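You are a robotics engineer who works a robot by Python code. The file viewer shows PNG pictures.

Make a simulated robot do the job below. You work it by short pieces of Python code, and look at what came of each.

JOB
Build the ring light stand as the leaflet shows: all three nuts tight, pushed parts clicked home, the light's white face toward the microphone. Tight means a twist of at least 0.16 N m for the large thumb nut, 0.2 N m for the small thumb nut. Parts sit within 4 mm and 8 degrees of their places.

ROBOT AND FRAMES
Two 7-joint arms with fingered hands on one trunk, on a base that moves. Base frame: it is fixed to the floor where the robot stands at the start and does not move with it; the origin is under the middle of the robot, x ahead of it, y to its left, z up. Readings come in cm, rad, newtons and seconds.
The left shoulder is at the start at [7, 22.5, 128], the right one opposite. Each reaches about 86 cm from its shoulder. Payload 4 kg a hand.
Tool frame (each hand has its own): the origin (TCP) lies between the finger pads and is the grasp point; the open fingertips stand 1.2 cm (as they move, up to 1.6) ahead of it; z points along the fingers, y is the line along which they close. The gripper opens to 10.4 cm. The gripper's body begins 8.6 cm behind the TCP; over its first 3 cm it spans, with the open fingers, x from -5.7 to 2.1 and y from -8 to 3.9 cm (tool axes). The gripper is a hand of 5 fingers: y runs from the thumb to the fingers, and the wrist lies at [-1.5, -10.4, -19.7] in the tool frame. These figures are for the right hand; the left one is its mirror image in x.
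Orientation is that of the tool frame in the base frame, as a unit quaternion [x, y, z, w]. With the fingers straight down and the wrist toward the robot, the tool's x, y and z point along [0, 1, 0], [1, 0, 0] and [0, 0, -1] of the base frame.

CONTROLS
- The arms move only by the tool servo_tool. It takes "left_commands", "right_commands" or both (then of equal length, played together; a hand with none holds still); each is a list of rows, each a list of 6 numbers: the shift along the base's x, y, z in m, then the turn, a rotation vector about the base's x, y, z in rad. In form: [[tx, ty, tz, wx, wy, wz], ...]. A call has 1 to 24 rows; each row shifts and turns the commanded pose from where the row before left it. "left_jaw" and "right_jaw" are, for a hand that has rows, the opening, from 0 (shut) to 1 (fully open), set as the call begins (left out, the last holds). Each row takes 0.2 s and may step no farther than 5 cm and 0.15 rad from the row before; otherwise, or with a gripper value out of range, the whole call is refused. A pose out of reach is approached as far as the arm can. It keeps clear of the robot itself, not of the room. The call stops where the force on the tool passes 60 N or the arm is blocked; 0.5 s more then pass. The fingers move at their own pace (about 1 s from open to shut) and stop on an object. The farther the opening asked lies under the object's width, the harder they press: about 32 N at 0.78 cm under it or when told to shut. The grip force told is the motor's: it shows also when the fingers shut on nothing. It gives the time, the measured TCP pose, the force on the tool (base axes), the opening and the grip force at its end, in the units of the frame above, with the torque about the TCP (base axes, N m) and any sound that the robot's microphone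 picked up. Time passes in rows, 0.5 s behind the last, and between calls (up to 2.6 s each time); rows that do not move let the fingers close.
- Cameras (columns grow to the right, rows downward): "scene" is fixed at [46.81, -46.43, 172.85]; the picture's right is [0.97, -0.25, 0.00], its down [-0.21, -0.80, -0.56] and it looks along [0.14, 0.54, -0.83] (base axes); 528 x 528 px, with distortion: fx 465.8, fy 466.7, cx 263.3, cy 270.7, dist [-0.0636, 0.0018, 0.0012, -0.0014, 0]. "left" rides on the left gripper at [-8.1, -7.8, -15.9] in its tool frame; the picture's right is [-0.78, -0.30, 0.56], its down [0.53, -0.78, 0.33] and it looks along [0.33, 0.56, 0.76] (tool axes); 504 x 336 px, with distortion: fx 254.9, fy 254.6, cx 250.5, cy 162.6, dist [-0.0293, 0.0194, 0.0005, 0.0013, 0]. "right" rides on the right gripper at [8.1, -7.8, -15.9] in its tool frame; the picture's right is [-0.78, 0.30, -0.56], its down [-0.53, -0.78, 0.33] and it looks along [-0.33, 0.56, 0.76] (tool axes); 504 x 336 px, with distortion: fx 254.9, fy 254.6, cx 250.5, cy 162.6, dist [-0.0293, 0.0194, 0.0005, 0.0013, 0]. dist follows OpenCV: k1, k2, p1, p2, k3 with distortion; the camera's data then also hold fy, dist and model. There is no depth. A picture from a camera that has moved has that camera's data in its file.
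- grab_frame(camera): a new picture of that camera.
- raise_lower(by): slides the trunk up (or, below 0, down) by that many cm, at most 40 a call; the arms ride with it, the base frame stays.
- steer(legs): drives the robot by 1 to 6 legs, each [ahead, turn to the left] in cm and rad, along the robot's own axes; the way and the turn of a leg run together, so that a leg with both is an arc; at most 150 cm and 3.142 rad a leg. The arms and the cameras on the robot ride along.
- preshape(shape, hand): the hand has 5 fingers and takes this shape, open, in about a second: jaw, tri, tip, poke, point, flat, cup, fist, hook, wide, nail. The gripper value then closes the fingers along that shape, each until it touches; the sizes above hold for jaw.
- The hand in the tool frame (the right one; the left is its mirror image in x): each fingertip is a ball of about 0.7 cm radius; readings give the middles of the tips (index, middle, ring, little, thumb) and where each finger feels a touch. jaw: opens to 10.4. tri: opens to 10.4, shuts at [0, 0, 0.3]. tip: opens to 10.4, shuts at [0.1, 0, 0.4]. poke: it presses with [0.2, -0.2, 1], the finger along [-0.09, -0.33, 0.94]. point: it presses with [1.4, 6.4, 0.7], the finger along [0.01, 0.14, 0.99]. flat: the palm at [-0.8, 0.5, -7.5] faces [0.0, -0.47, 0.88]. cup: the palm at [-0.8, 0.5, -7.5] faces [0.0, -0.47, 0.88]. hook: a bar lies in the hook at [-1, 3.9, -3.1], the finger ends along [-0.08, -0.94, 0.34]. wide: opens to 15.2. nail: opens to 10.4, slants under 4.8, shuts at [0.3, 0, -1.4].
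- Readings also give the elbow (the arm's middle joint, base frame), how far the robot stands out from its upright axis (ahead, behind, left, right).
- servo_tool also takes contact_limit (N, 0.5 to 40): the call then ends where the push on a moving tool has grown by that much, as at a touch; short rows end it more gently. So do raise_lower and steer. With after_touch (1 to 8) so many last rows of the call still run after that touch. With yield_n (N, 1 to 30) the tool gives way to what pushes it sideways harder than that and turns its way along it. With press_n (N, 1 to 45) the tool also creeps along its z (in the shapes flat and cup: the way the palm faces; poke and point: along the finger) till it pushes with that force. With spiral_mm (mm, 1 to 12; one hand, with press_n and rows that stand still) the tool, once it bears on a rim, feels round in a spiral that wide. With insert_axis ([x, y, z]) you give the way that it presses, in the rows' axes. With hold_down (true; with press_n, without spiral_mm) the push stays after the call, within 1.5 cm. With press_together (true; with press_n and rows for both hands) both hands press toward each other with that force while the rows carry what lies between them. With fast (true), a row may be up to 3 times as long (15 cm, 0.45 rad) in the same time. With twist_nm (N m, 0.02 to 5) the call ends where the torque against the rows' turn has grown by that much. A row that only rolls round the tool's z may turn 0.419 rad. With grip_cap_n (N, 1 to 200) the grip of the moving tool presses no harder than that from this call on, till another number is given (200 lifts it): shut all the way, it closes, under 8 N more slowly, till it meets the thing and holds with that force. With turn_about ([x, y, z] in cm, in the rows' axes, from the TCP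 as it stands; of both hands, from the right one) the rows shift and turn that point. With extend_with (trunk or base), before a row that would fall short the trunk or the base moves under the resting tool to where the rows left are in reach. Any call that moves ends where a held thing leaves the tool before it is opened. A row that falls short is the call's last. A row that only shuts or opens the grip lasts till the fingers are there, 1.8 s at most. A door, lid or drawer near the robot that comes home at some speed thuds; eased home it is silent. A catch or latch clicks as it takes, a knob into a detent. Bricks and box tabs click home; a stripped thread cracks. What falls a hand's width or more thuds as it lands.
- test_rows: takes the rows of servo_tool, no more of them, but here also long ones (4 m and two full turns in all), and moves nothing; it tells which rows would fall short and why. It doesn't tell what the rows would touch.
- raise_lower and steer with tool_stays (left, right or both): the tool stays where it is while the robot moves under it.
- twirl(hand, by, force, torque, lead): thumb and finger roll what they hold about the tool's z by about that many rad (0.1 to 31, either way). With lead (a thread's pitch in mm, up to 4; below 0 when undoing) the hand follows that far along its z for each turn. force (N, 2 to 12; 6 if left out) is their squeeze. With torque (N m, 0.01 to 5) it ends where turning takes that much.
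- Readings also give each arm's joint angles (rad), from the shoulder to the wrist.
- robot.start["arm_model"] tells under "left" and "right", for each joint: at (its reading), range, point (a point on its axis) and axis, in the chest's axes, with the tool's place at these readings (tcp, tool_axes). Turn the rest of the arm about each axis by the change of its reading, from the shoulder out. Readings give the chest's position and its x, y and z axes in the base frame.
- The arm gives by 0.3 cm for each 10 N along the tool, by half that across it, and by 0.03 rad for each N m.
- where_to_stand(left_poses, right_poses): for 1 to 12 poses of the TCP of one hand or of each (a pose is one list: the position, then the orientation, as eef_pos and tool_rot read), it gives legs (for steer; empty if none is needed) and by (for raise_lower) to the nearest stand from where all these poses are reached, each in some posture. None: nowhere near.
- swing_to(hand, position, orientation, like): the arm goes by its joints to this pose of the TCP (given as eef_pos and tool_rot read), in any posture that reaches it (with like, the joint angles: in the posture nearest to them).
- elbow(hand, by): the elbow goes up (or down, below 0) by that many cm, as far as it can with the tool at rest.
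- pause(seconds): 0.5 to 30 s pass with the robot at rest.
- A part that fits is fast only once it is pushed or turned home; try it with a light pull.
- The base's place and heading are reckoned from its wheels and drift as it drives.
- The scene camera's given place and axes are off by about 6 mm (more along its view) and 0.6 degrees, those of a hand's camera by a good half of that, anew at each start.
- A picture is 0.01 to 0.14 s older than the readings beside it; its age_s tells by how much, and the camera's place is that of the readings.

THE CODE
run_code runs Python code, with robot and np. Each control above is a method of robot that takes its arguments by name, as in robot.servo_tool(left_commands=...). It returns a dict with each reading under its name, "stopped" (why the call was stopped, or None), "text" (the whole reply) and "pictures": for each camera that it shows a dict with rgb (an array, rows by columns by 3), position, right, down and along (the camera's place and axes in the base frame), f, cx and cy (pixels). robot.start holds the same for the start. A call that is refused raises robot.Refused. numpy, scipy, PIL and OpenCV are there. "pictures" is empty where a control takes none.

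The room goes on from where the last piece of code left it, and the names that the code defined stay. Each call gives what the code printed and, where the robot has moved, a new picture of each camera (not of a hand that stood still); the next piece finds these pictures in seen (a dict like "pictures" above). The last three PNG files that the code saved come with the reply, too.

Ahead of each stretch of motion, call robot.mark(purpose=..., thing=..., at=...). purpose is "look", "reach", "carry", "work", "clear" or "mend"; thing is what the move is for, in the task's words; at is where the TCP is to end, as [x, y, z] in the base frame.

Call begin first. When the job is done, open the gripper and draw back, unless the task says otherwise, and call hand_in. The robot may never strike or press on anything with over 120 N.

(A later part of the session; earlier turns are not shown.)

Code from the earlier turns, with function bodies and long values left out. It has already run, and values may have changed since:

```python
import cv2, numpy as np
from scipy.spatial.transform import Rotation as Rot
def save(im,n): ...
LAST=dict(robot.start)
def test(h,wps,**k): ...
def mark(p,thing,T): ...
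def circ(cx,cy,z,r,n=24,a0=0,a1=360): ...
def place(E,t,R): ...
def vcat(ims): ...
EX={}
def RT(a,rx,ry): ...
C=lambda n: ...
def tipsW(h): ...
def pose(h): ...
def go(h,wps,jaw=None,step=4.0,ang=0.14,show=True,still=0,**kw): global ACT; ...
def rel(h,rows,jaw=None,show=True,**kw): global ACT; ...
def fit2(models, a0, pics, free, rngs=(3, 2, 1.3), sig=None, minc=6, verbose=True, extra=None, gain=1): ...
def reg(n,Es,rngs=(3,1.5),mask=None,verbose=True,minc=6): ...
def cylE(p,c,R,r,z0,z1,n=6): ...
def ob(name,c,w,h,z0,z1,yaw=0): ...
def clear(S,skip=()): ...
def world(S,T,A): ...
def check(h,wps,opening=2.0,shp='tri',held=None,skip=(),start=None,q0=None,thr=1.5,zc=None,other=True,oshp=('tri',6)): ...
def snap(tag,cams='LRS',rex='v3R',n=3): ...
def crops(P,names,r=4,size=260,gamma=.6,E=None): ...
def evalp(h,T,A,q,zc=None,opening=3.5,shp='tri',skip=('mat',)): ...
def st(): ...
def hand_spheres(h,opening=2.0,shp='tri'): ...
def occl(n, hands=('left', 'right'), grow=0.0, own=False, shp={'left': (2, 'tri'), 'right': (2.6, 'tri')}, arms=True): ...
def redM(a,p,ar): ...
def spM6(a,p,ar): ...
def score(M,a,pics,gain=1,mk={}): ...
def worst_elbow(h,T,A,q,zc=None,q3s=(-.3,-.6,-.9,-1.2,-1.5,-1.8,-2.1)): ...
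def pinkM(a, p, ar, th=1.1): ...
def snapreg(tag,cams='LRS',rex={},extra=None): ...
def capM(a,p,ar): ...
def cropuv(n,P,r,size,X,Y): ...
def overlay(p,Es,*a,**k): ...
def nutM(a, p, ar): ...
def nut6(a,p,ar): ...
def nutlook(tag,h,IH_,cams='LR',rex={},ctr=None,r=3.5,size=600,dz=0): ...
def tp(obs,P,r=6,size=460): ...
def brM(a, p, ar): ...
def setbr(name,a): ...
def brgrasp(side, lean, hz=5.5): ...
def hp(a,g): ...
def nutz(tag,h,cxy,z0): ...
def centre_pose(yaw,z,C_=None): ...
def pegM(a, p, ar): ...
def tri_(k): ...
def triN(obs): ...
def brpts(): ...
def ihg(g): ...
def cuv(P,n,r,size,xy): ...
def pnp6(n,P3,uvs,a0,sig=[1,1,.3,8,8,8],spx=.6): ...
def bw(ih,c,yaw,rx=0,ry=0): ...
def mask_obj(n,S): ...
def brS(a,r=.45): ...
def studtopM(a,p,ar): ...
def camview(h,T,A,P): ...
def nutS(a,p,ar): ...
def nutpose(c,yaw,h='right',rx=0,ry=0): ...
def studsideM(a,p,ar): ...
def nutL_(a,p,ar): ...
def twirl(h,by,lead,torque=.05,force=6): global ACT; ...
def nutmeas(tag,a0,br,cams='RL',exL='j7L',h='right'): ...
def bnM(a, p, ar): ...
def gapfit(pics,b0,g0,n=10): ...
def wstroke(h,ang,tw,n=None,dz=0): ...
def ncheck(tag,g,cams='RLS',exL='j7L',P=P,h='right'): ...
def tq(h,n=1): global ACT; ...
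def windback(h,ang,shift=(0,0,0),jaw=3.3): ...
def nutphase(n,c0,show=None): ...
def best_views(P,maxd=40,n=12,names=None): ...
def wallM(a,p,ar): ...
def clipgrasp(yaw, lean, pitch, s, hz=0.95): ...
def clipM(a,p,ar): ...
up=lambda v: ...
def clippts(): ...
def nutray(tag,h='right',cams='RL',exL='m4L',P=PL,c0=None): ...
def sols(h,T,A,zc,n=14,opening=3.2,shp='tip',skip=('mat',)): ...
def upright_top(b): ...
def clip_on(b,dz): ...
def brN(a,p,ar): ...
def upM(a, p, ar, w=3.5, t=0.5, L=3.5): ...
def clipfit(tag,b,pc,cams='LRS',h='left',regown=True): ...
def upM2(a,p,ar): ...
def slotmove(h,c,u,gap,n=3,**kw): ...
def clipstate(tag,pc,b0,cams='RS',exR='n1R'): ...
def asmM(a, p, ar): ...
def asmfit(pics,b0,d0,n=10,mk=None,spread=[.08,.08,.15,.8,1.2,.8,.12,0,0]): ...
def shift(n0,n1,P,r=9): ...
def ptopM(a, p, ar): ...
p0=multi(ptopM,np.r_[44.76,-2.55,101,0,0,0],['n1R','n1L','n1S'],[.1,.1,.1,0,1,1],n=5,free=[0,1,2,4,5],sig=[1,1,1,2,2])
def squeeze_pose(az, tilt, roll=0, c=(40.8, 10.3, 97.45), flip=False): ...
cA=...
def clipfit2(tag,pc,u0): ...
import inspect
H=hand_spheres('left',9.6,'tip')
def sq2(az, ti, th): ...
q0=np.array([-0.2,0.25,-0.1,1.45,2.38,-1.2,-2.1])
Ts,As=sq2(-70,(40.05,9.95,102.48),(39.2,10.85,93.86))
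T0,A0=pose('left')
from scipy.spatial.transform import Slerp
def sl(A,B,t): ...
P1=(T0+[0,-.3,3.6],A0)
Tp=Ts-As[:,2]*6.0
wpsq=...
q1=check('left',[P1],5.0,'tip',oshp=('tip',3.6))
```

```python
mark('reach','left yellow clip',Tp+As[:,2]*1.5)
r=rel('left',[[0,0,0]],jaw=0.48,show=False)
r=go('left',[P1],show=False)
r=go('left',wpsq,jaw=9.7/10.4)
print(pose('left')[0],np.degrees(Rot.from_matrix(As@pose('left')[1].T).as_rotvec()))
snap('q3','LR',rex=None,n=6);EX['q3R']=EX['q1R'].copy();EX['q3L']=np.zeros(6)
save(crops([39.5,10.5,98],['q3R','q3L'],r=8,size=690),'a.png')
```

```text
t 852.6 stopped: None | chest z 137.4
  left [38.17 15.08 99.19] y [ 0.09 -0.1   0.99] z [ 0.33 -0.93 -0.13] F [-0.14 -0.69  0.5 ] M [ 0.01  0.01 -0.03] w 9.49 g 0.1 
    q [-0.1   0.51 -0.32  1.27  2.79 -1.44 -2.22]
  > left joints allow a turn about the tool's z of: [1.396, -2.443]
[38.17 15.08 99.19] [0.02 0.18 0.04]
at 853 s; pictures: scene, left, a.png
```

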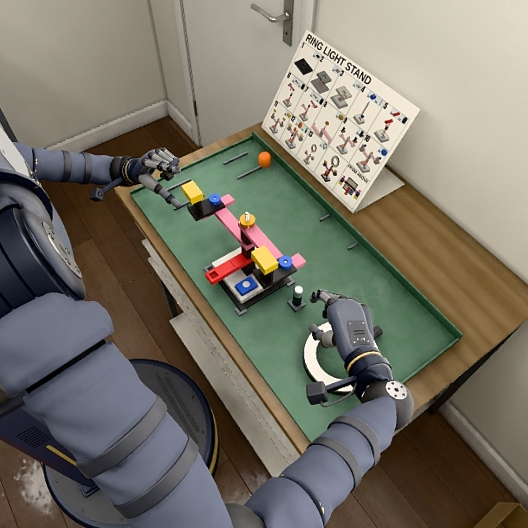

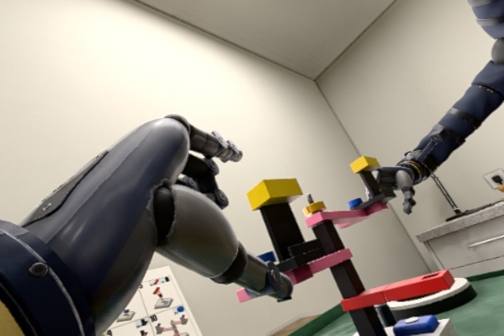

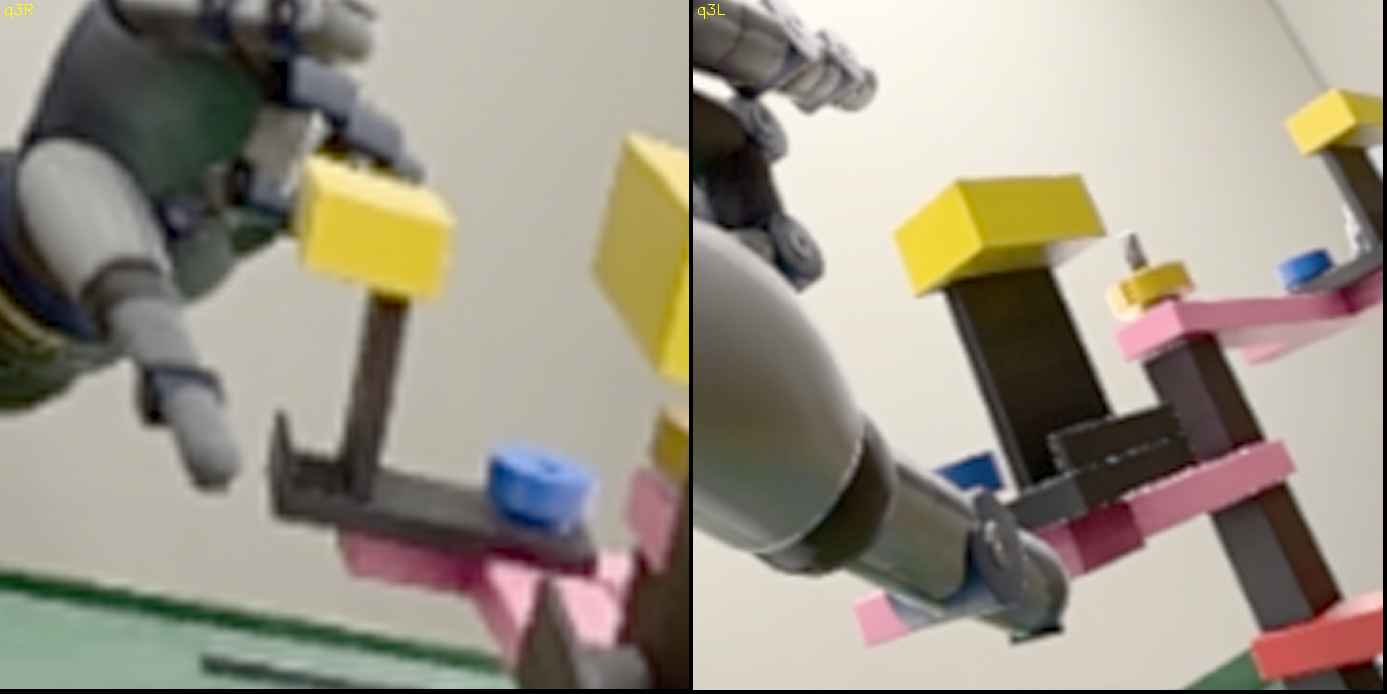

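```python
print(tipsW('left'))
reg('q3L',[ptopM(p0,C('q3L'),p0)]+st(),rngs=(3,1.5,1.2),mask=occl('q3L')) if False else None
a3R=asmfit(['q3R'],cA,0.95)
a3L=asmfit(['q3L'],cA,0.95,mk={'q3L':occl('q3L')})
a3=asmfit(['q3L','q3R'],cA,0.95,mk={'q3L':occl('q3L')})
save(crops([39.5,10.5,98],['q3R','q3L'],r=8,size=690,E=lambda p:[asmM(a3,p,a3)]),'a.png')
```

```text
[[ 38.76  14.15 104.62]
 [ 37.43  19.82  99.3 ]
 [ 38.69  21.13  99.04]
 [ 39.4   22.17  99.02]
 [ 37.7   15.48  93.6 ]]
['q3R'] 118.2 [44.34 10.1  94.34 87.55  0.55 -0.2   0.84  0.03 -0.  ]
['q3R'] 117.7 [44.32  9.94 94.42 87.34  0.4  -0.23  0.9   0.02 -0.  ]
['q3L'] 86.4 [44.51  9.94 94.47 89.04 -1.23 -0.6   0.91 -0.03 -0.03]
['q3L'] 86.1 [44.56  9.9  94.48 88.94 -1.21 -0.67  0.89 -0.03 -0.03]
['q3L', 'q3R'] 194.3 [44.37 10.07 94.48 88.7  -1.18 -0.69  0.98 -0.02 -0.06]
['q3L', 'q3R'] 193.8 [44.36 10.1  94.47 88.98 -1.22 -0.64  0.98 -0.02 -0.07]
at 853 s; pictures: a.png
```

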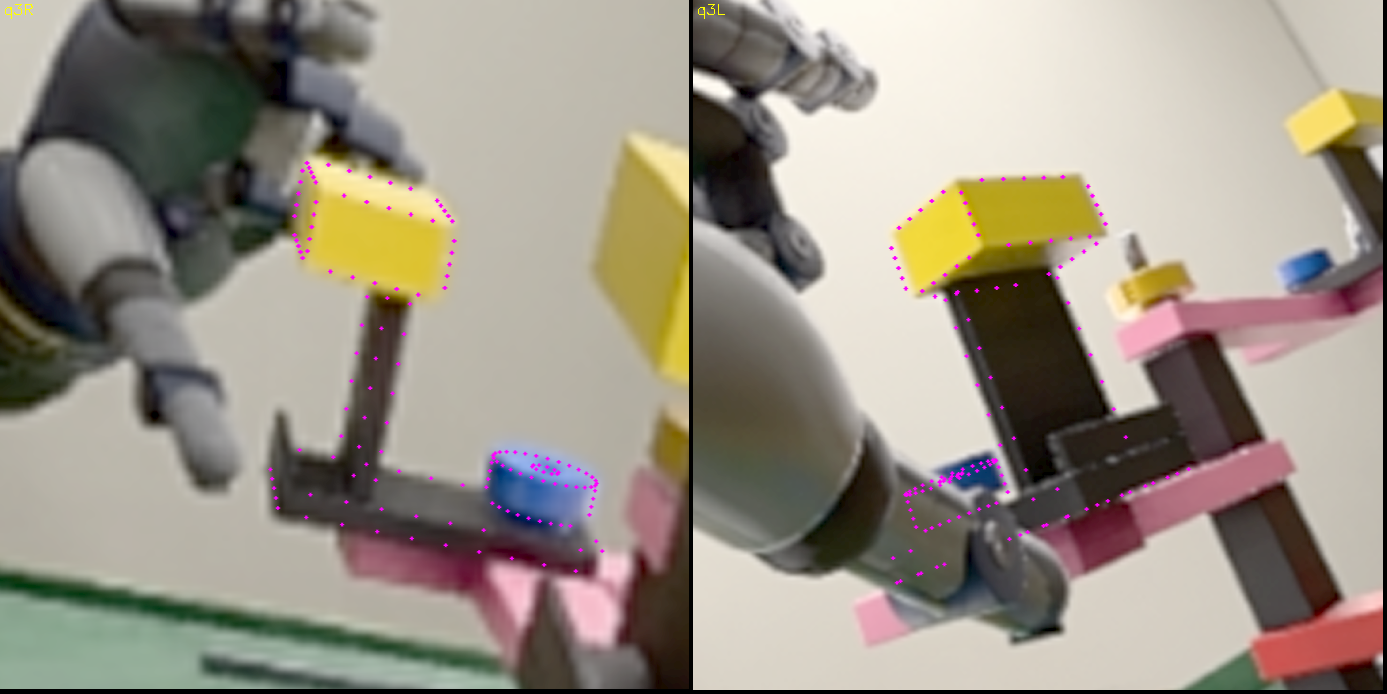

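```python
mark('reach','left yellow clip',pose('left')[0]+[1.35,-4.5,-1.1])
r=rel('left',[[.35,-1.2,-.85],[.5,-1.65,-.25],[.5,-1.65,0]],contact_limit=2.0)
print(tipsW('left')[[0,4]])
snap('q4','LR',rex=None,n=4);EX['q4R']=EX['q1R'].copy();EX['q4L']=np.zeros(6)
save(crops([39.5,10.5,98],['q4R','q4L'],r=8,size=690),'a.png')
```

```text
t 855.1 stopped: None | chest z 137.35
  left [39.54 10.54 98.07] y [ 0.09 -0.1   0.99] z [ 0.33 -0.93 -0.13] F [ 0.25 -0.2   0.3 ] M [-0.   -0.01 -0.01] w 9.49 g 0.0 
    q [-0.08  0.31 -0.2   1.22  2.56 -1.45 -2.14]
  > left joints allow a turn about the tool's z of: [1.396, -2.269]
[[ 40.13   9.62 103.51]
 [ 39.08  10.94  92.48]]
at 855 s; pictures: scene, left, a.png
```

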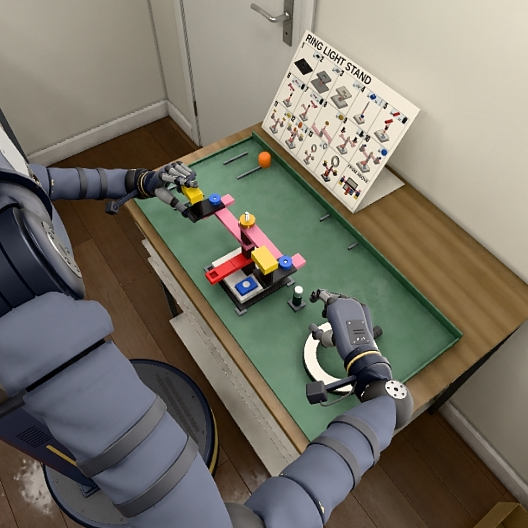

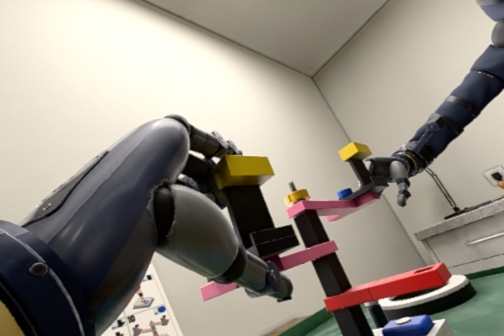

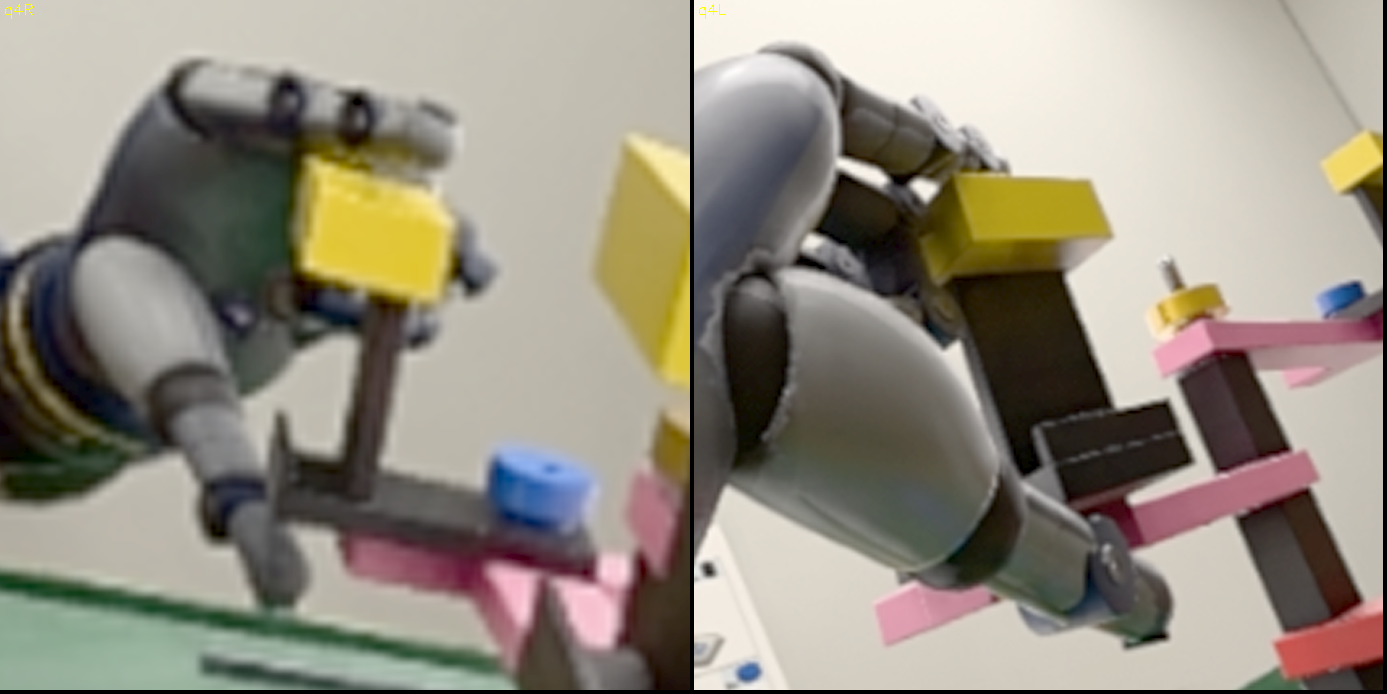

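```python
tp=tipsW('left')
def ballE(P,p,r=.72):
    v=P-p['position'];v/=np.linalg.norm(v);a_=np.cross(v,[0,0,1]);a_/=np.linalg.norm(a_);b_=np.cross(v,a_);t=np.linspace(0,2*np.pi,20,endpoint=False)
    return np.c_[P+r*(np.outer(np.cos(t),a_)+np.outer(np.sin(t),b_)),-np.outer(np.sin(t),a_)+np.outer(np.cos(t),b_)]
print(asmM(a3,C('q4R'),a3).shape)
def padE(E,n):return np.c_[E,np.zeros((len(E),n-E.shape[1]))] if E.shape[1]<n else E
nE=asmM(a3,C('q4R'),a3).shape[1]
Rb=RT(*a3[3:6]);fr=np.array([a3[:3]+Rb@[x,5.9,0] for x in np.linspace(-1.9,1.9,9)]);print(fr[[0,-1]])
save(vcat([crops(P,['q4R','q4L'],r=3,size=660,E=lambda p:[asmM(a3,p,a3),padE(ballE(tp[0],p),nE),padE(ballE(tp[4],p),nE)]) for P in (tp[0]-[0,0,1],tp[4]+[0,0,1])]),'a.png')
```

```text
(194, 6)
[[38.43  8.3  94.44]
 [38.52 12.1  94.36]]
at 855 s; pictures: a.png
```

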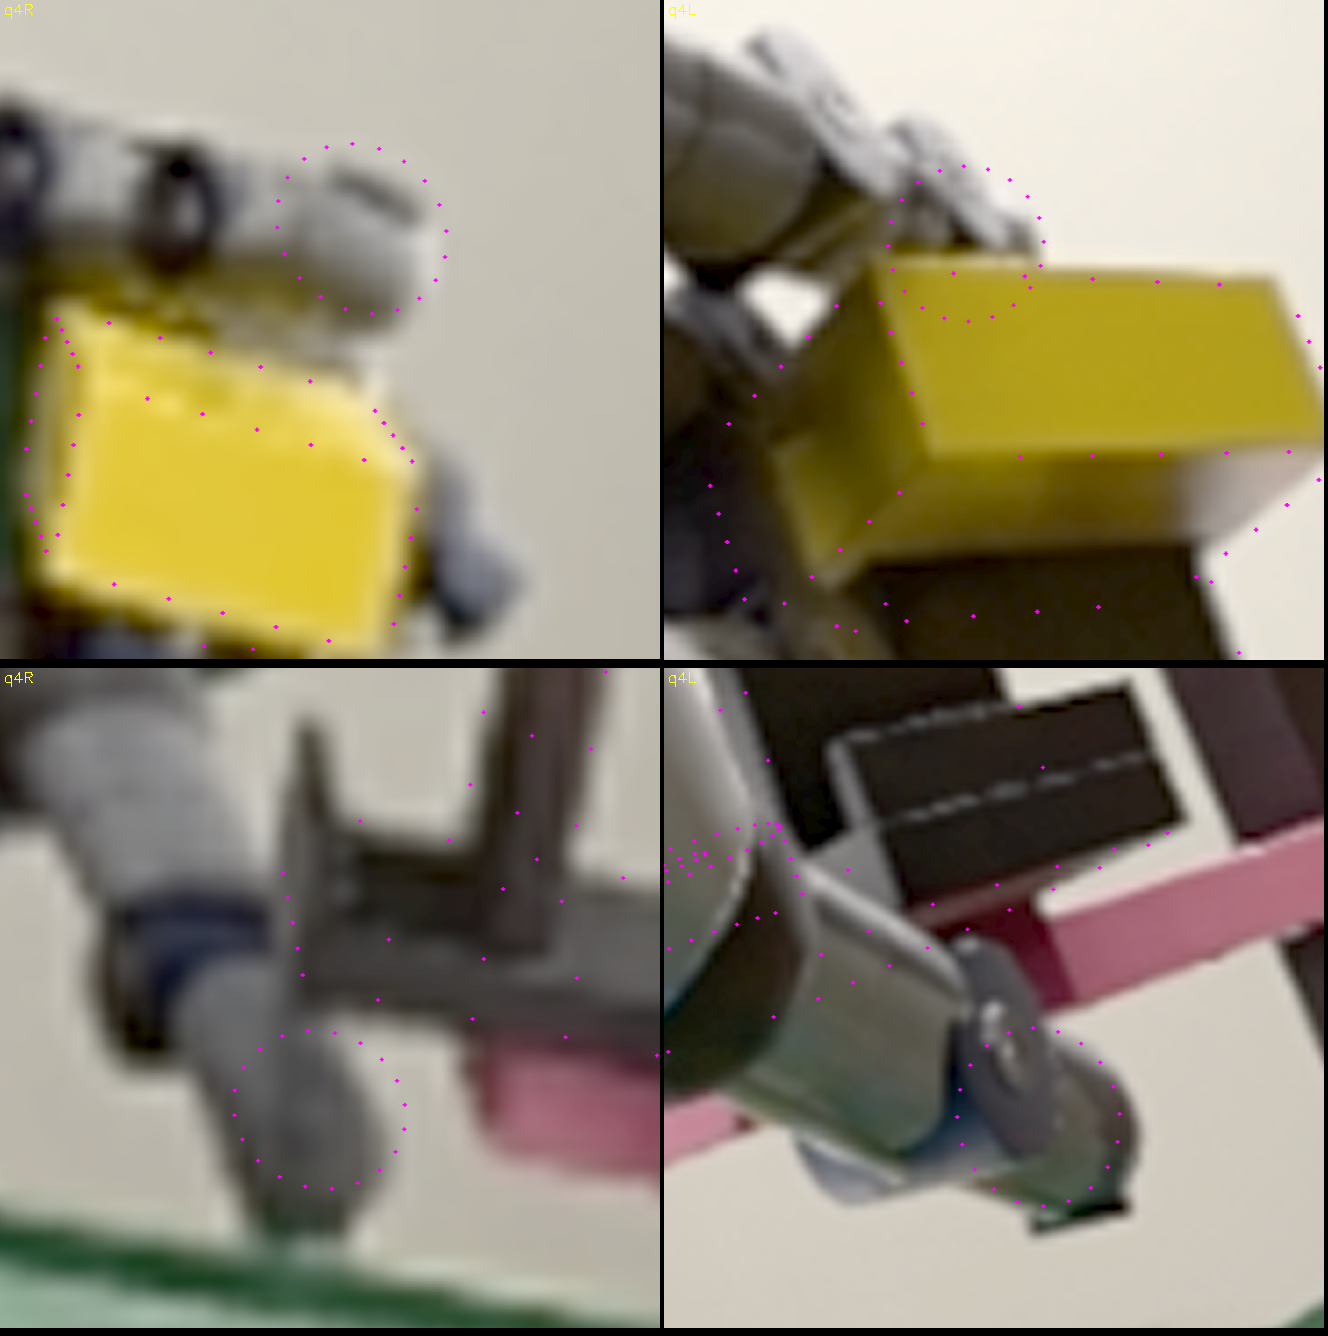

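```python
mark('work','left yellow clip',pose('left')[0])
r=rel('left',[[0,0,0]],jaw=0.0,grip_cap_n=12);print(r.get('heard'))
snap('q5','LR',rex=None,n=4);EX['q5R']=EX['q1R'].copy();EX['q5L']=np.zeros(6)
a5=asmfit(['q5R'],a3[:6],1.2)
save(crops([39.5,10.5,98],['q5R','q5L'],r=8,size=690),'a.png')
```

```text
t 860.2 stopped: None | chest z 137.35
  left [39.55 10.53 98.06] y [ 0.09 -0.1   0.99] z [ 0.33 -0.94 -0.13] F [ 0.36 -0.77  0.3 ] M [-0.08 -0.04  0.04] w 7.44 g 12.0 
    q [-0.08  0.31 -0.2   1.22  2.56 -1.45 -2.15]
  > left_mean force: [0.2, -0.04, 0.7]
  > left_touch: [[0.01, 3.95, 0.56], -, -, -, [-0.15, -3.83, -0.43]]
  > right_mean force: [0.03, -0.08, -0.01]
  > left joints allow a turn about the tool's z of: [1.396, -2.269]
  > heard: snap
snap
['q5R'] 115.9 [44.32 10.45 94.14 88.44 -2.05  1.08  1.17  0.08 -0.01]
['q5R'] 115.8 [44.33 10.42 94.19 88.51 -1.5   0.75  1.16  0.06 -0.01]
at 861 s; pictures: scene, left, a.png
```

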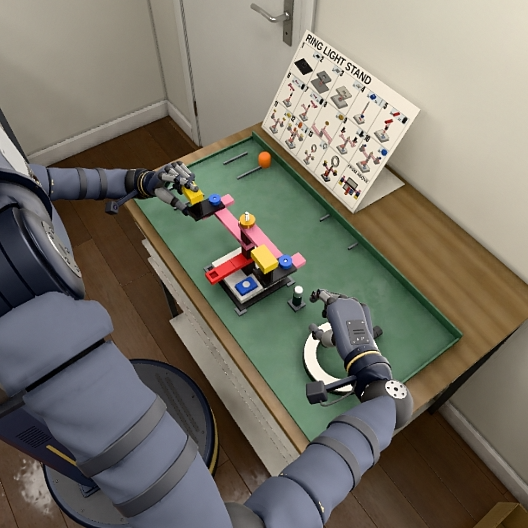

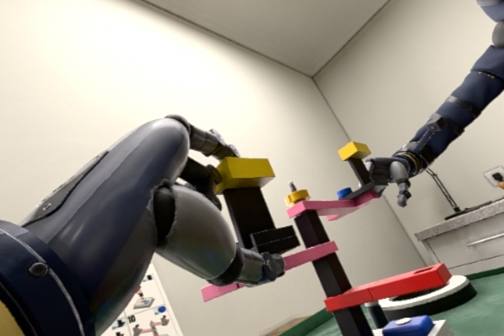

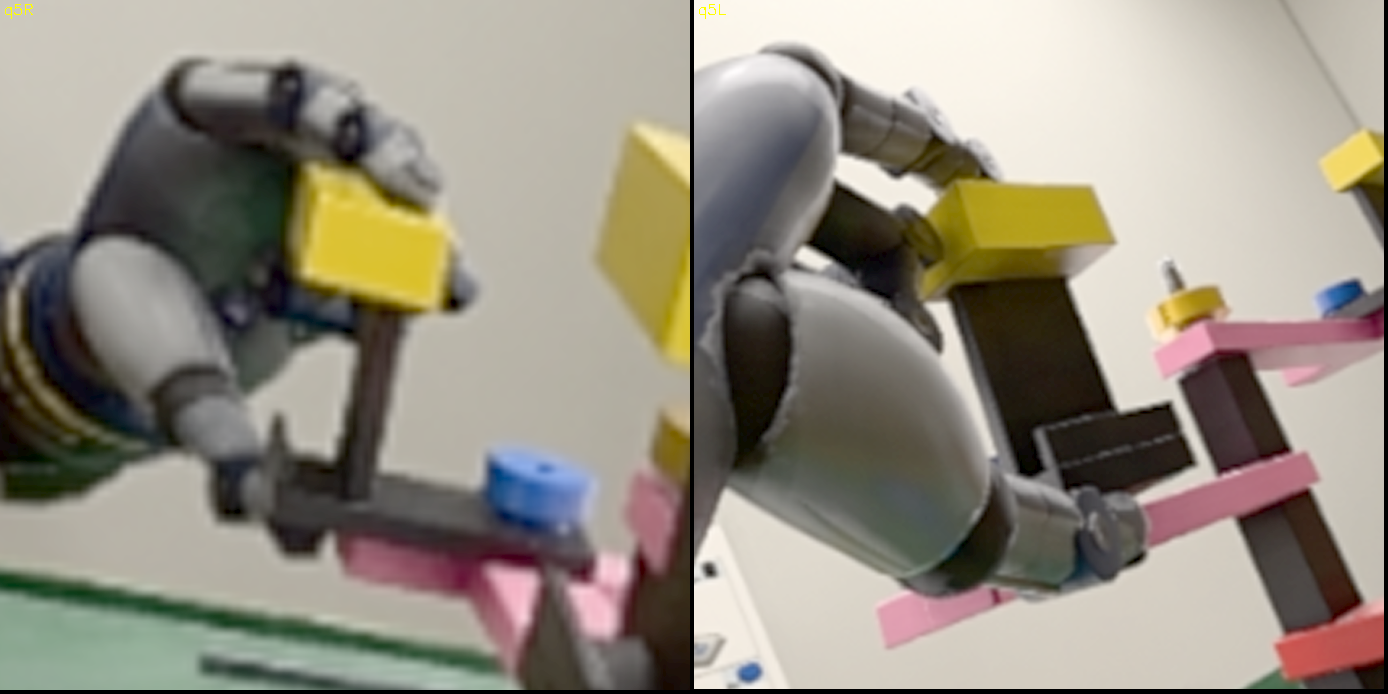

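```python
bm=best_views([49.35,-14.95,85],maxd=40,n=8);print(bm)
save(crops([49.35,-14.95,84],bm,r=4.2,size=345),'a.png')
bo=best_views([69.2,26.3,83],maxd=55,n=8);print(bo)
save(crops([69.2,26.3,83],bo,r=4.2,size=345),'b.png')
bl=best_views([86,15,90],maxd=55,n=8);print(bl)
save(crops([85.5,13,90],bl[:4],r=17,size=690),'c.png')
```

```text
['m2R', 't12L', 'm1R', 't19L', 'v4L', 'v5L', 'y6L', 's3R']
['w3L', 'w1L', 'z2L', 'z1L', 'p2L', 'z4L', 'p1L', 't8L']
['m2L', 's2R', 'z1L', 'z4L', 'c2L', 'c1L', 't11L', 'z9L']
at 861 s; pictures: a.png, b.png, c.png
```

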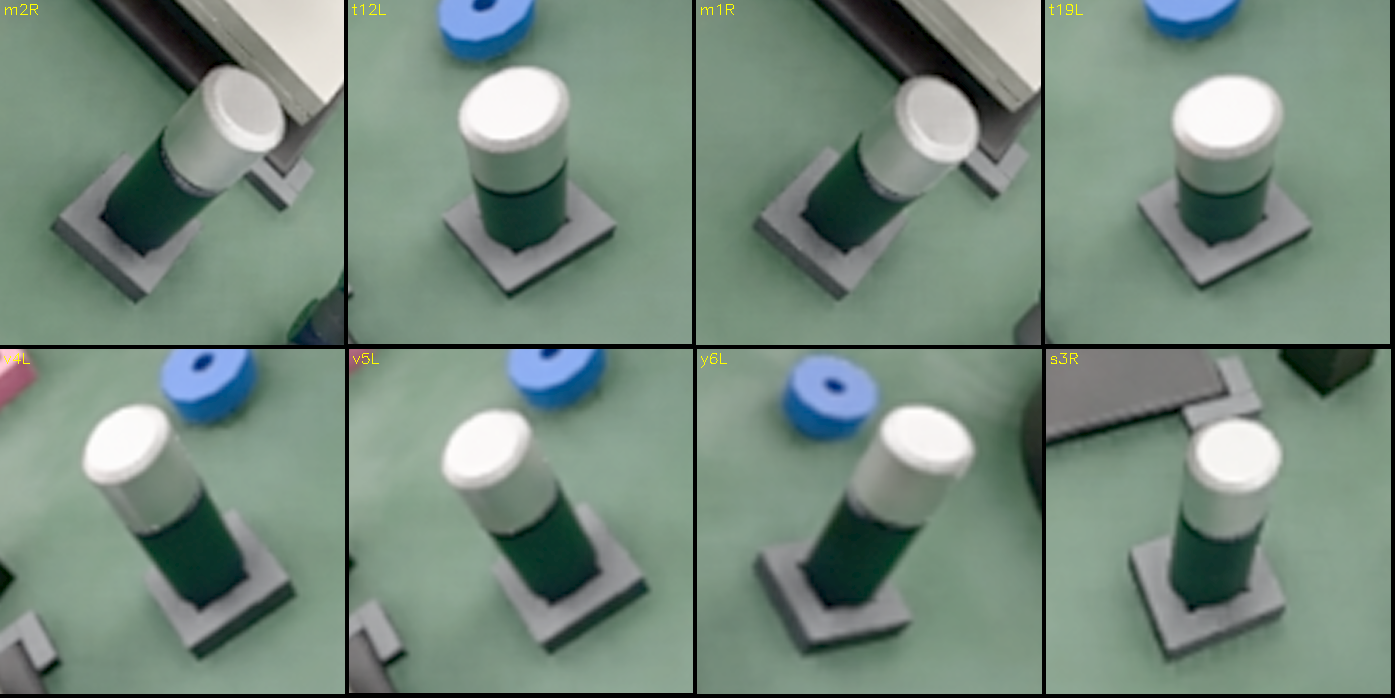

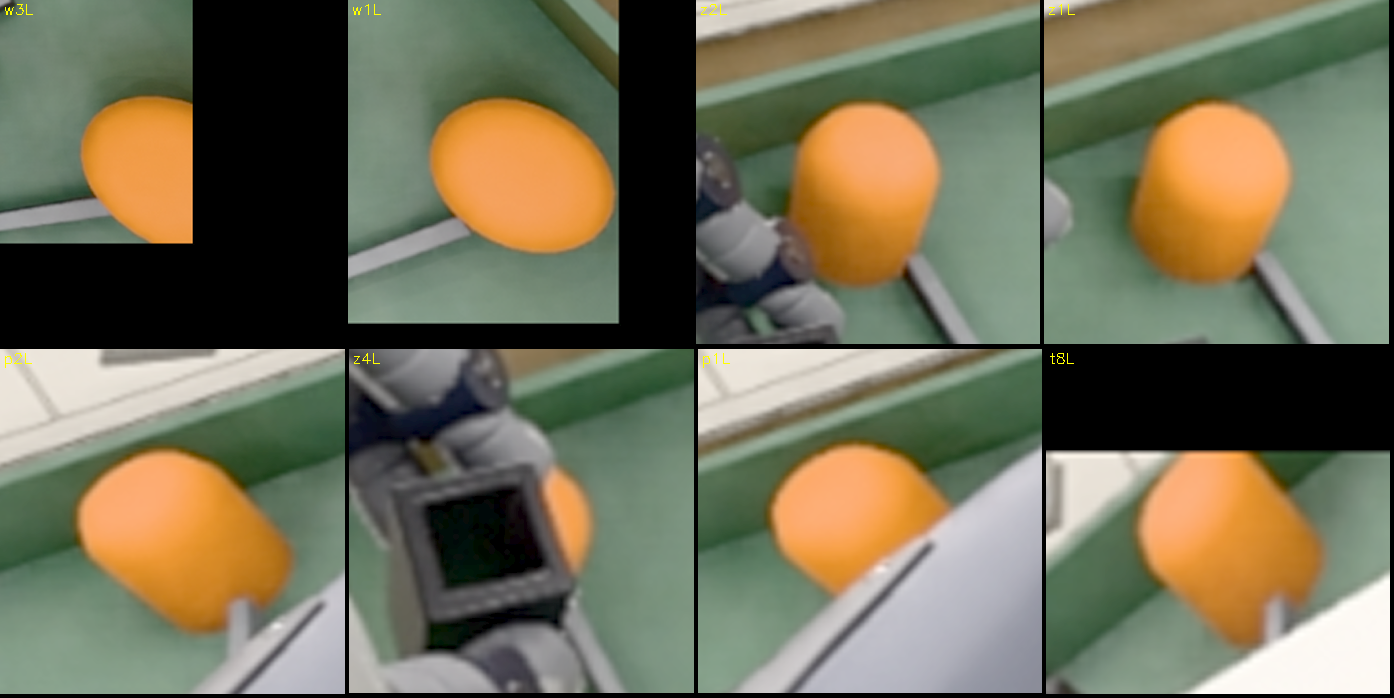

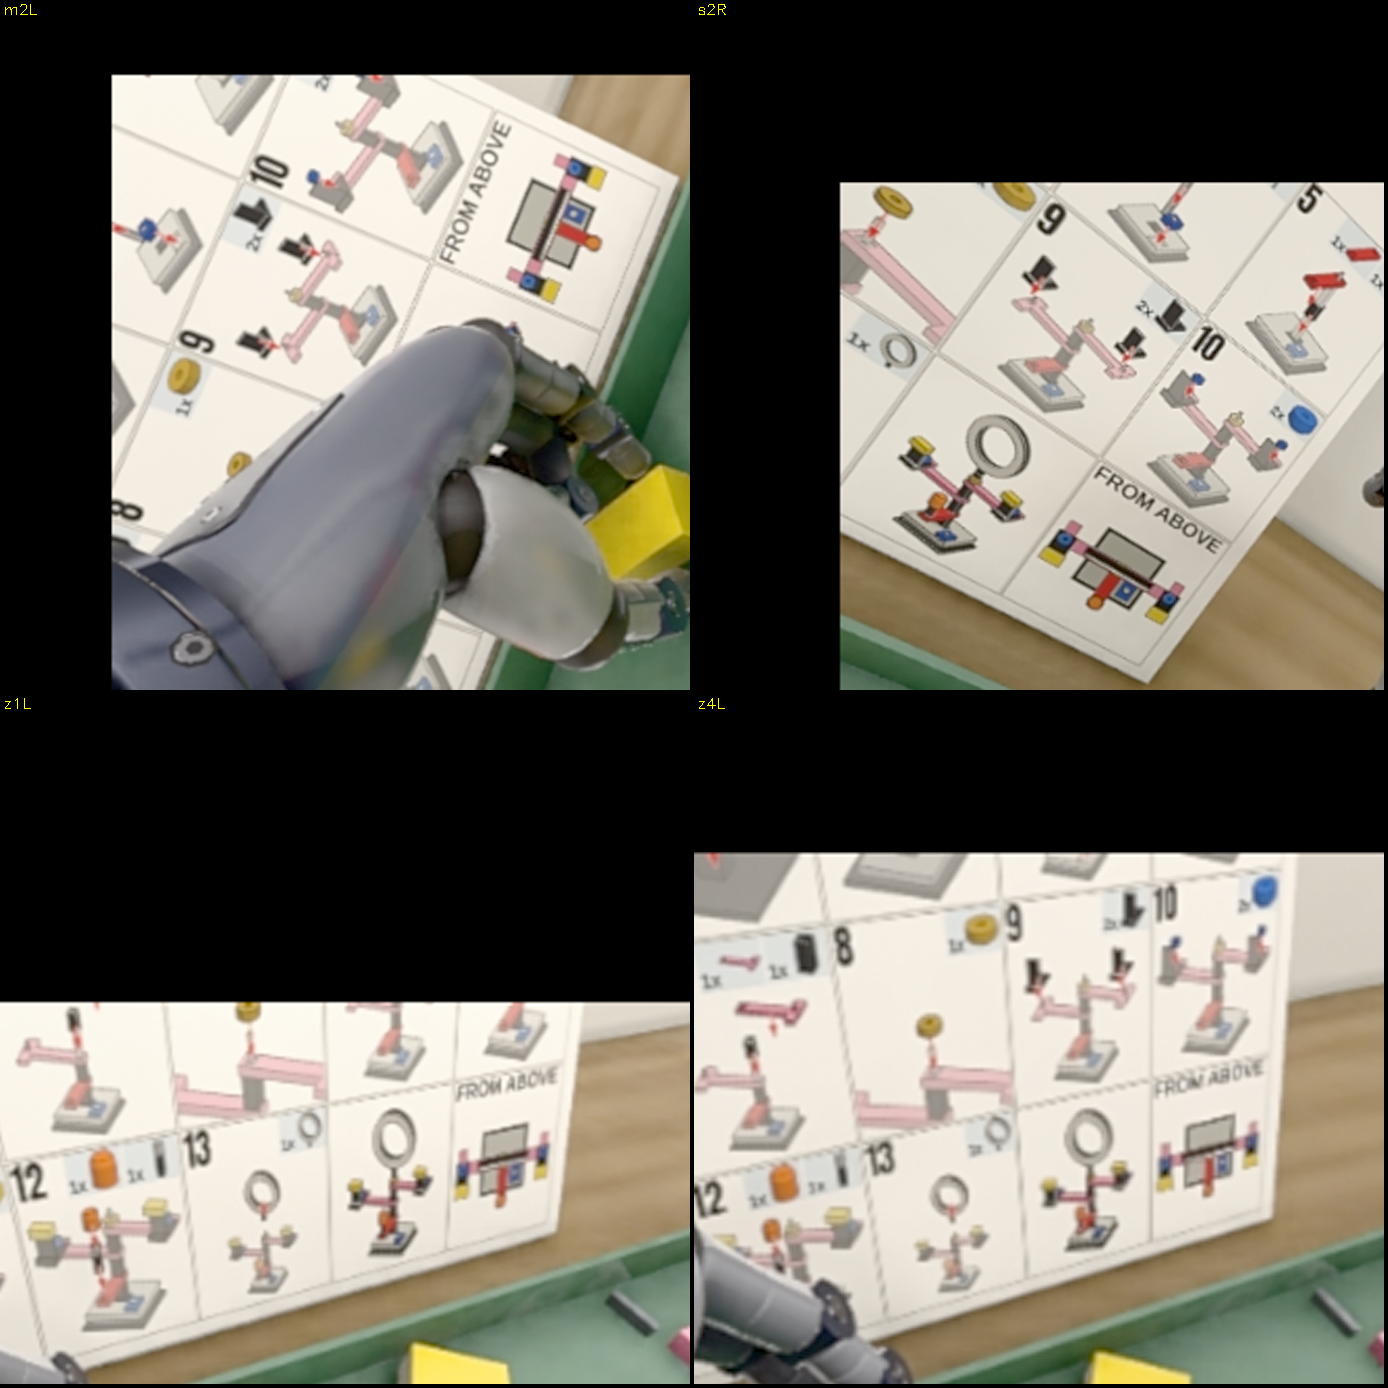

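```python
def micM(a,p,ar):
    # x,y,ztop,yaw(unused),rx,ry, r head, head length, r body, visible body bottom (below top)
    R=RT(0,a[4],a[5]);c=a[:3];v=RT(0,ar[4],ar[5]).T@(p['position']-ar[:3]);az=np.degrees(np.arctan2(v[1],v[0]))
    E=[cylE(p,c,R,a[6],-a[7],-.2,6),cylE(p,c,R,a[8],-ar[9],-a[7]-.3,8),place(circ(0,0,-a[7],a[6],9,az-60,az+60),c,R)]
    E.append(place(circ(0,0,-.04,a[6]-.06,9,az+120,az+240),c,R))
    return np.vstack(E)
mv=['m2R','t12L','m1R','t19L','v4L','v5L','y6L','s3R']
m0=np.array([49.35,-14.95,87.1,0,0,0,1.0,2.2,.9,5.0])
am=fit2(micM,m0,mv,[0,1,2,6,7,8],rngs=(4,2.5,1.5,1.2),sig=[1,1,1,1,1,1],gain=.7,extra={k:np.zeros((336,504),np.uint8) for k in mv})
save(crops([49.35,-14.95,84],mv,r=4.2,size=345,E=lambda p:[micM(am,p,am)]),'a.png')
bh=best_views([35.75,-2.85,89.15],maxd=32,n=12);print(bh)
save(crops([35.75,-2.85,89.15],bh,r=2.4,size=345),'b.png')
P12=triN({'z1L':cropuv([85.5,13,90],'z1L',17,690,(100,1250-690)),'z4L':cropuv([85.5,13,90],'z4L',17,690,(778-694,1262-690))}) if False else None
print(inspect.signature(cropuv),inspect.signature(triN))
```

```text
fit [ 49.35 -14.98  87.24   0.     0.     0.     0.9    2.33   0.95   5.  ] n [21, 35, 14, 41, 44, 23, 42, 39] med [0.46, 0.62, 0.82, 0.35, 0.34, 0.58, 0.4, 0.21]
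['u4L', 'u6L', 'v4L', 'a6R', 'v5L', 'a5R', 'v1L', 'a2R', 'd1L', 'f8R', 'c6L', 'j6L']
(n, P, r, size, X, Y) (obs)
at 861 s; pictures: a.png, b.png
```

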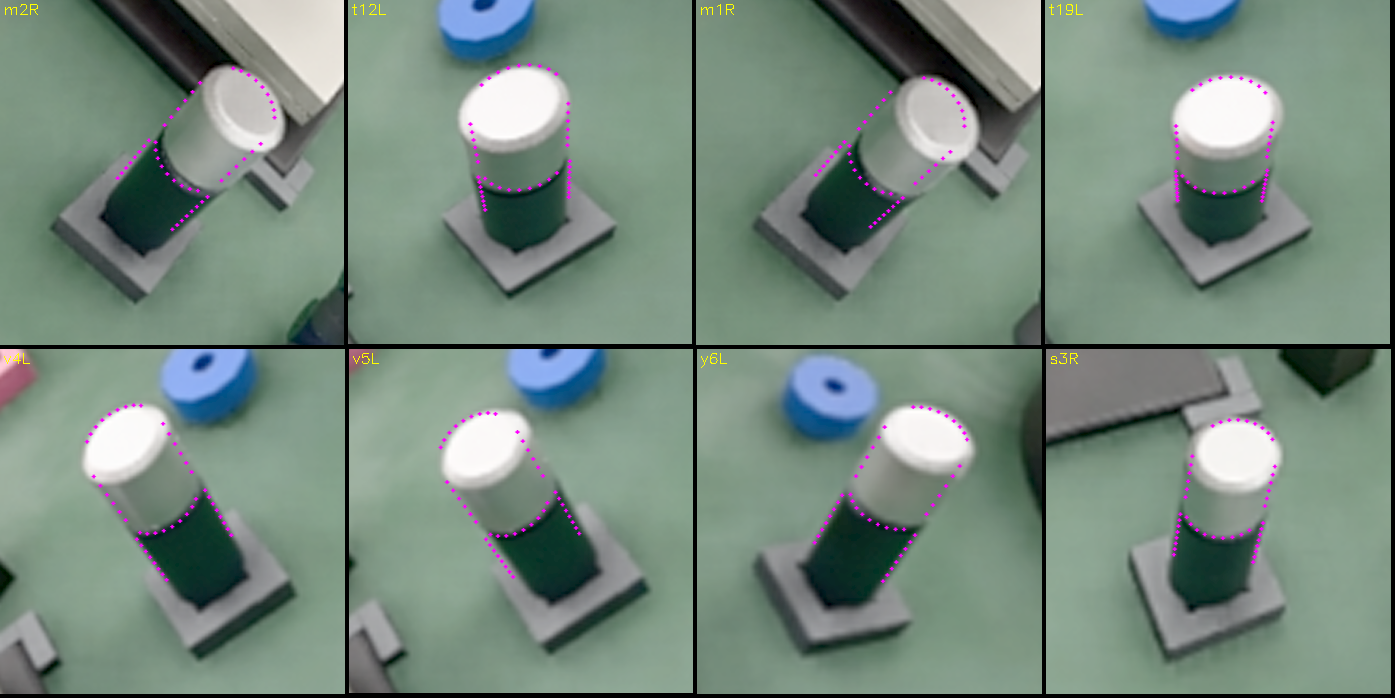

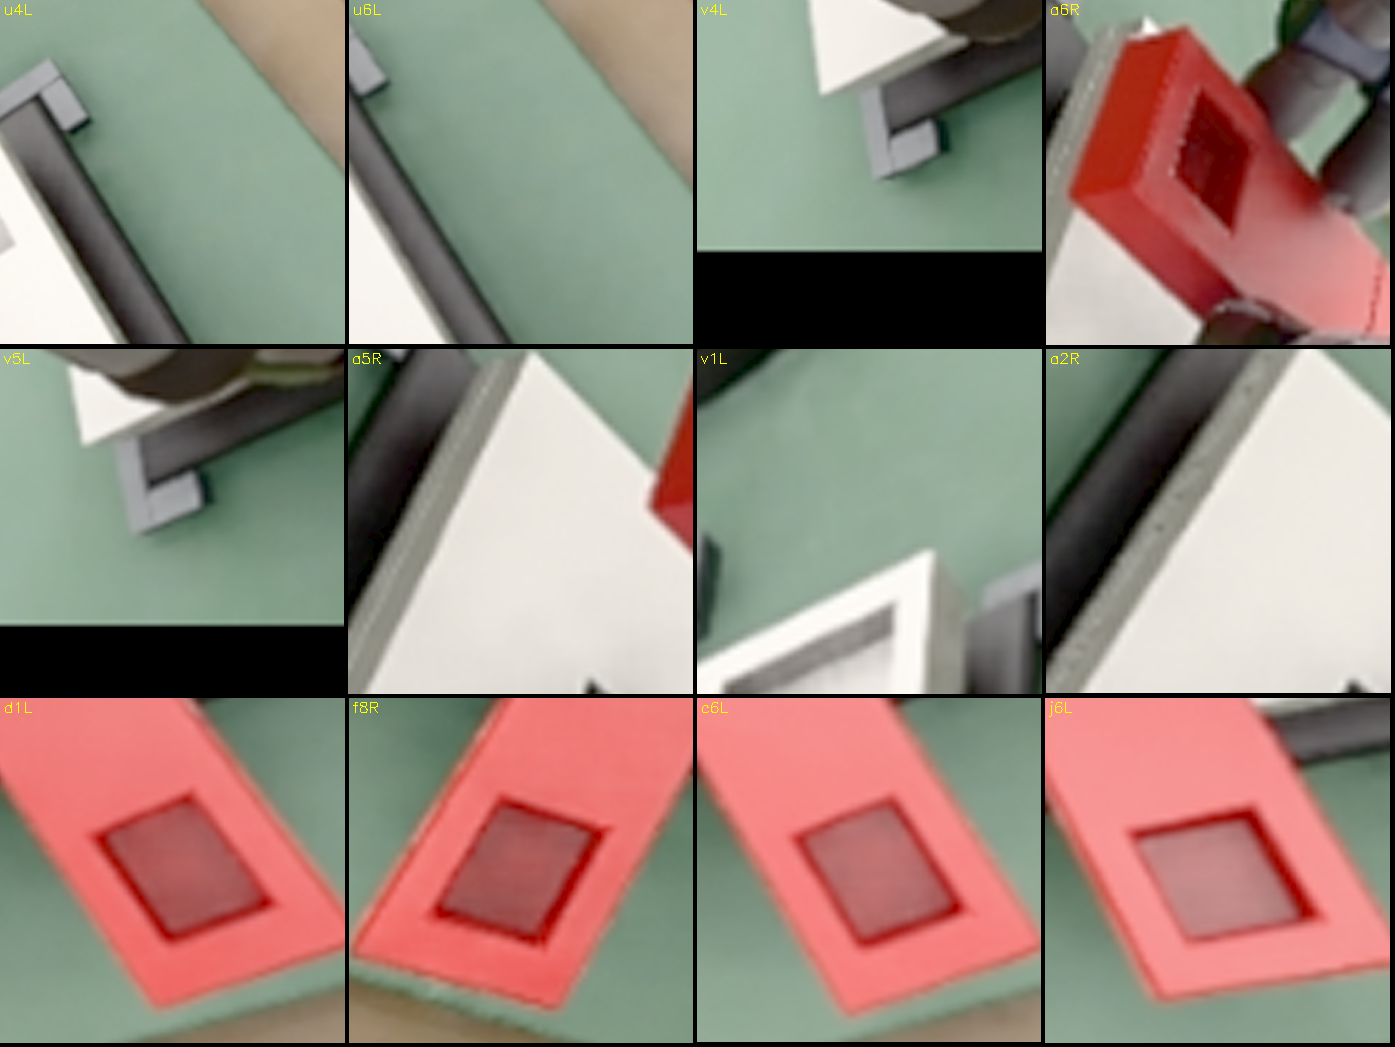

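```python
def side(az,t,P,zoff=.38):
    # closing axis level, fingers toward az and t below level; ball middle at P
    z=np.array([np.cos(np.radians(az))*np.cos(np.radians(t)),np.sin(np.radians(az))*np.cos(np.radians(t)),-np.sin(np.radians(t))])
    y=np.array([np.sin(np.radians(az)),-np.cos(np.radians(az)),0]);A=np.c_[np.cross(y,z),y,z];return np.array(P,float)-A@[0,0,zoff],A
cl,Rl=clip_on(cA,-1.17);ob('clipL',cl[:2],2.84,4.44,cl[2],cl[2]+1.65,yaw=-2.3)
ob('michold',(49.35,-14.98),3.2,3.2,80.7,81.7)
qR=np.array(LAST['right_joint angles']);print(qR)
HR=hand_spheres('right',4.0,'tip')
for az in(80,90,100,110):
  for t in(35,40,45,50):
    o=[]
    for P,sk in(((49.35,-14.98,83.9),('mic',)),((35.75,-2.85,91.45),())):
        T,A=side(az,t,P);cl_=clear(world(HR,T,A),sk);w=sorted([(round(v[0],1),k) for k,v in cl_.items()])[:3]
        q,e,mg,ch,ca,el=evalp('right',T,A,qR,137.4,4.0,'tip',sk);o.append((w,round(e,2),round(float(mg),2),ca))
    print(az,t,o[0],'|',o[1])
print(q)
```

```text
[ 0.14  1.01 -0.52  1.46  2.52 -1.04 -1.53]
80 35 ([(-0.0, 'ring3'), (0.5, 'ring4'), (0.7, 'ring2')], 0.0, 0.03, (8.1, 'ring6')) | ([(1.6, 'redarm'), (2.8, 'brB'), (2.8, 'brBl')], 0.0, 0.03, (12.4, 'clipR'))
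80 40 ([(0.3, 'ring3'), (1.1, 'ring2'), (1.1, 'ring4')], 0.0, 0.03, (8.9, 'brB')) | ([(1.6, 'redarm'), (2.8, 'brB'), (2.8, 'brBl')], 0.0, 0.03, (12.0, 'clipR'))
80 45 ([(0.5, 'brBl'), (0.5, 'brBu'), (0.6, 'clipR')], 0.0, 0.03, (7.5, 'brB')) | ([(1.6, 'redarm'), (2.8, 'brB'), (2.8, 'brBl')], 0.0, 0.03, (11.8, 'clipR'))
80 50 ([(-1.1, 'brBu'), (-0.5, 'clipR'), (-0.3, 'brBl')], 0.0, 0.03, (6.2, 'brB')) | ([(1.6, 'redarm'), (2.7, 'brB'), (2.7, 'brBl')], 0.0, 0.03, (11.6, 'clipR'))
90 35 ([(0.1, 'ring3'), (0.3, 'ring2'), (1.2, 'ring4')], 0.0, 0.19, (7.2, 'ring6')) | ([(1.6, 'redarm'), (2.3, 'brB'), (2.4, 'brBl')], 0.0, 0.03, (9.8, 'clipR'))
90 40 ([(0.4, 'ring3'), (0.5, 'ring2'), (1.6, 'ring4')], 0.0, 0.11, (8.7, 'ring6')) | ([(1.6, 'redarm'), (2.4, 'brB'), (2.4, 'brBl')], 0.0, 0.03, (9.4, 'clipR'))
90 45 ([(0.8, 'ring3'), (0.9, 'ring2'), (1.7, 'clipR')], 0.0, 0.03, (9.2, 'brB')) | ([(1.6, 'redarm'), (2.3, 'brB'), (2.3, 'brBl')], 0.0, 0.03, (9.3, 'clipR'))
90 50 ([(0.2, 'clipR'), (0.3, 'brBu'), (0.9, 'brBl')], 0.0, 0.03, (7.8, 'brB')) | ([(1.6, 'redarm'), (2.1, 'brB'), (2.1, 'brBl')], 0.0, 0.03, (9.3, 'clipR'))
100 35 ([(0.3, 'ring3'), (0.4, 'ring2'), (1.4, 'mat')], 0.0, 0.4, (7.0, 'ring7')) | ([(1.5, 'brB'), (1.5, 'brBl'), (1.6, 'redarm')], 0.0, 0.66, (7.2, 'clipR'))
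100 40 ([(0.7, 'ring3'), (0.8, 'ring2'), (1.7, 'michold')], 0.0, 0.42, (8.5, 'ring7')) | ([(1.4, 'brB'), (1.5, 'brBl'), (1.6, 'redarm')], 0.0, 0.03, (6.8, 'clipR'))
100 45 ([(1.3, 'ring2'), (1.3, 'ring3'), (1.7, 'michold')], 0.0, 0.37, (9.9, 'ring6')) | ([(1.4, 'brB'), (1.4, 'brBl'), (1.6, 'redarm')], 0.0, 0.03, (6.7, 'clipR'))
100 50 ([(1.3, 'clipR'), (1.7, 'michold'), (1.7, 'ring2')], 0.0, 0.32, (9.4, 'brB')) | ([(1.2, 'brB'), (1.2, 'brBl'), (1.6, 'redarm')], 0.0, 0.03, (6.7, 'clipR'))
110 35 ([(0.4, 'ring2'), (0.4, 'ring3'), (1.4, 'mat')], 0.0, 0.52, (7.0, 'ring8')) | ([(0.4, 'brB'), (0.4, 'brBl'), (1.5, 'pinkRT')], 0.0, 0.73, (4.7, 'clipR'))
110 40 ([(1.0, 'ring2'), (1.0, 'ring3'), (1.7, 'michold')], 0.0, 0.58, (8.5, 'ring7')) | ([(0.4, 'brB'), (0.4, 'brBl'), (1.4, 'pinkRT')], 0.0, 0.67, (4.2, 'clipR'))
110 45 ([(1.6, 'ring2'), (1.6, 'ring3'), (1.7, 'michold')], 0.0, 0.71, (9.9, 'ring7')) | ([(0.2, 'brB'), (0.3, 'brBl'), (1.2, 'pinkRT')], 0.0, 0.62, (4.0, 'clipR'))
110 50 ([(1.7, 'michold'), (2.2, 'ring2'), (2.3, 'ring3')], 0.0, 1.0, (10.5, 'brB')) | ([(0.1, 'brB'), (0.1, 'brBl'), (1.2, 'pinkRT')], 0.0, 0.57, (4.1, 'clipR'))
[-0.09  0.54 -0.59  1.94  0.84 -0.72  0.37]
at 861 s; pictures: none, as the robot has not moved
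```

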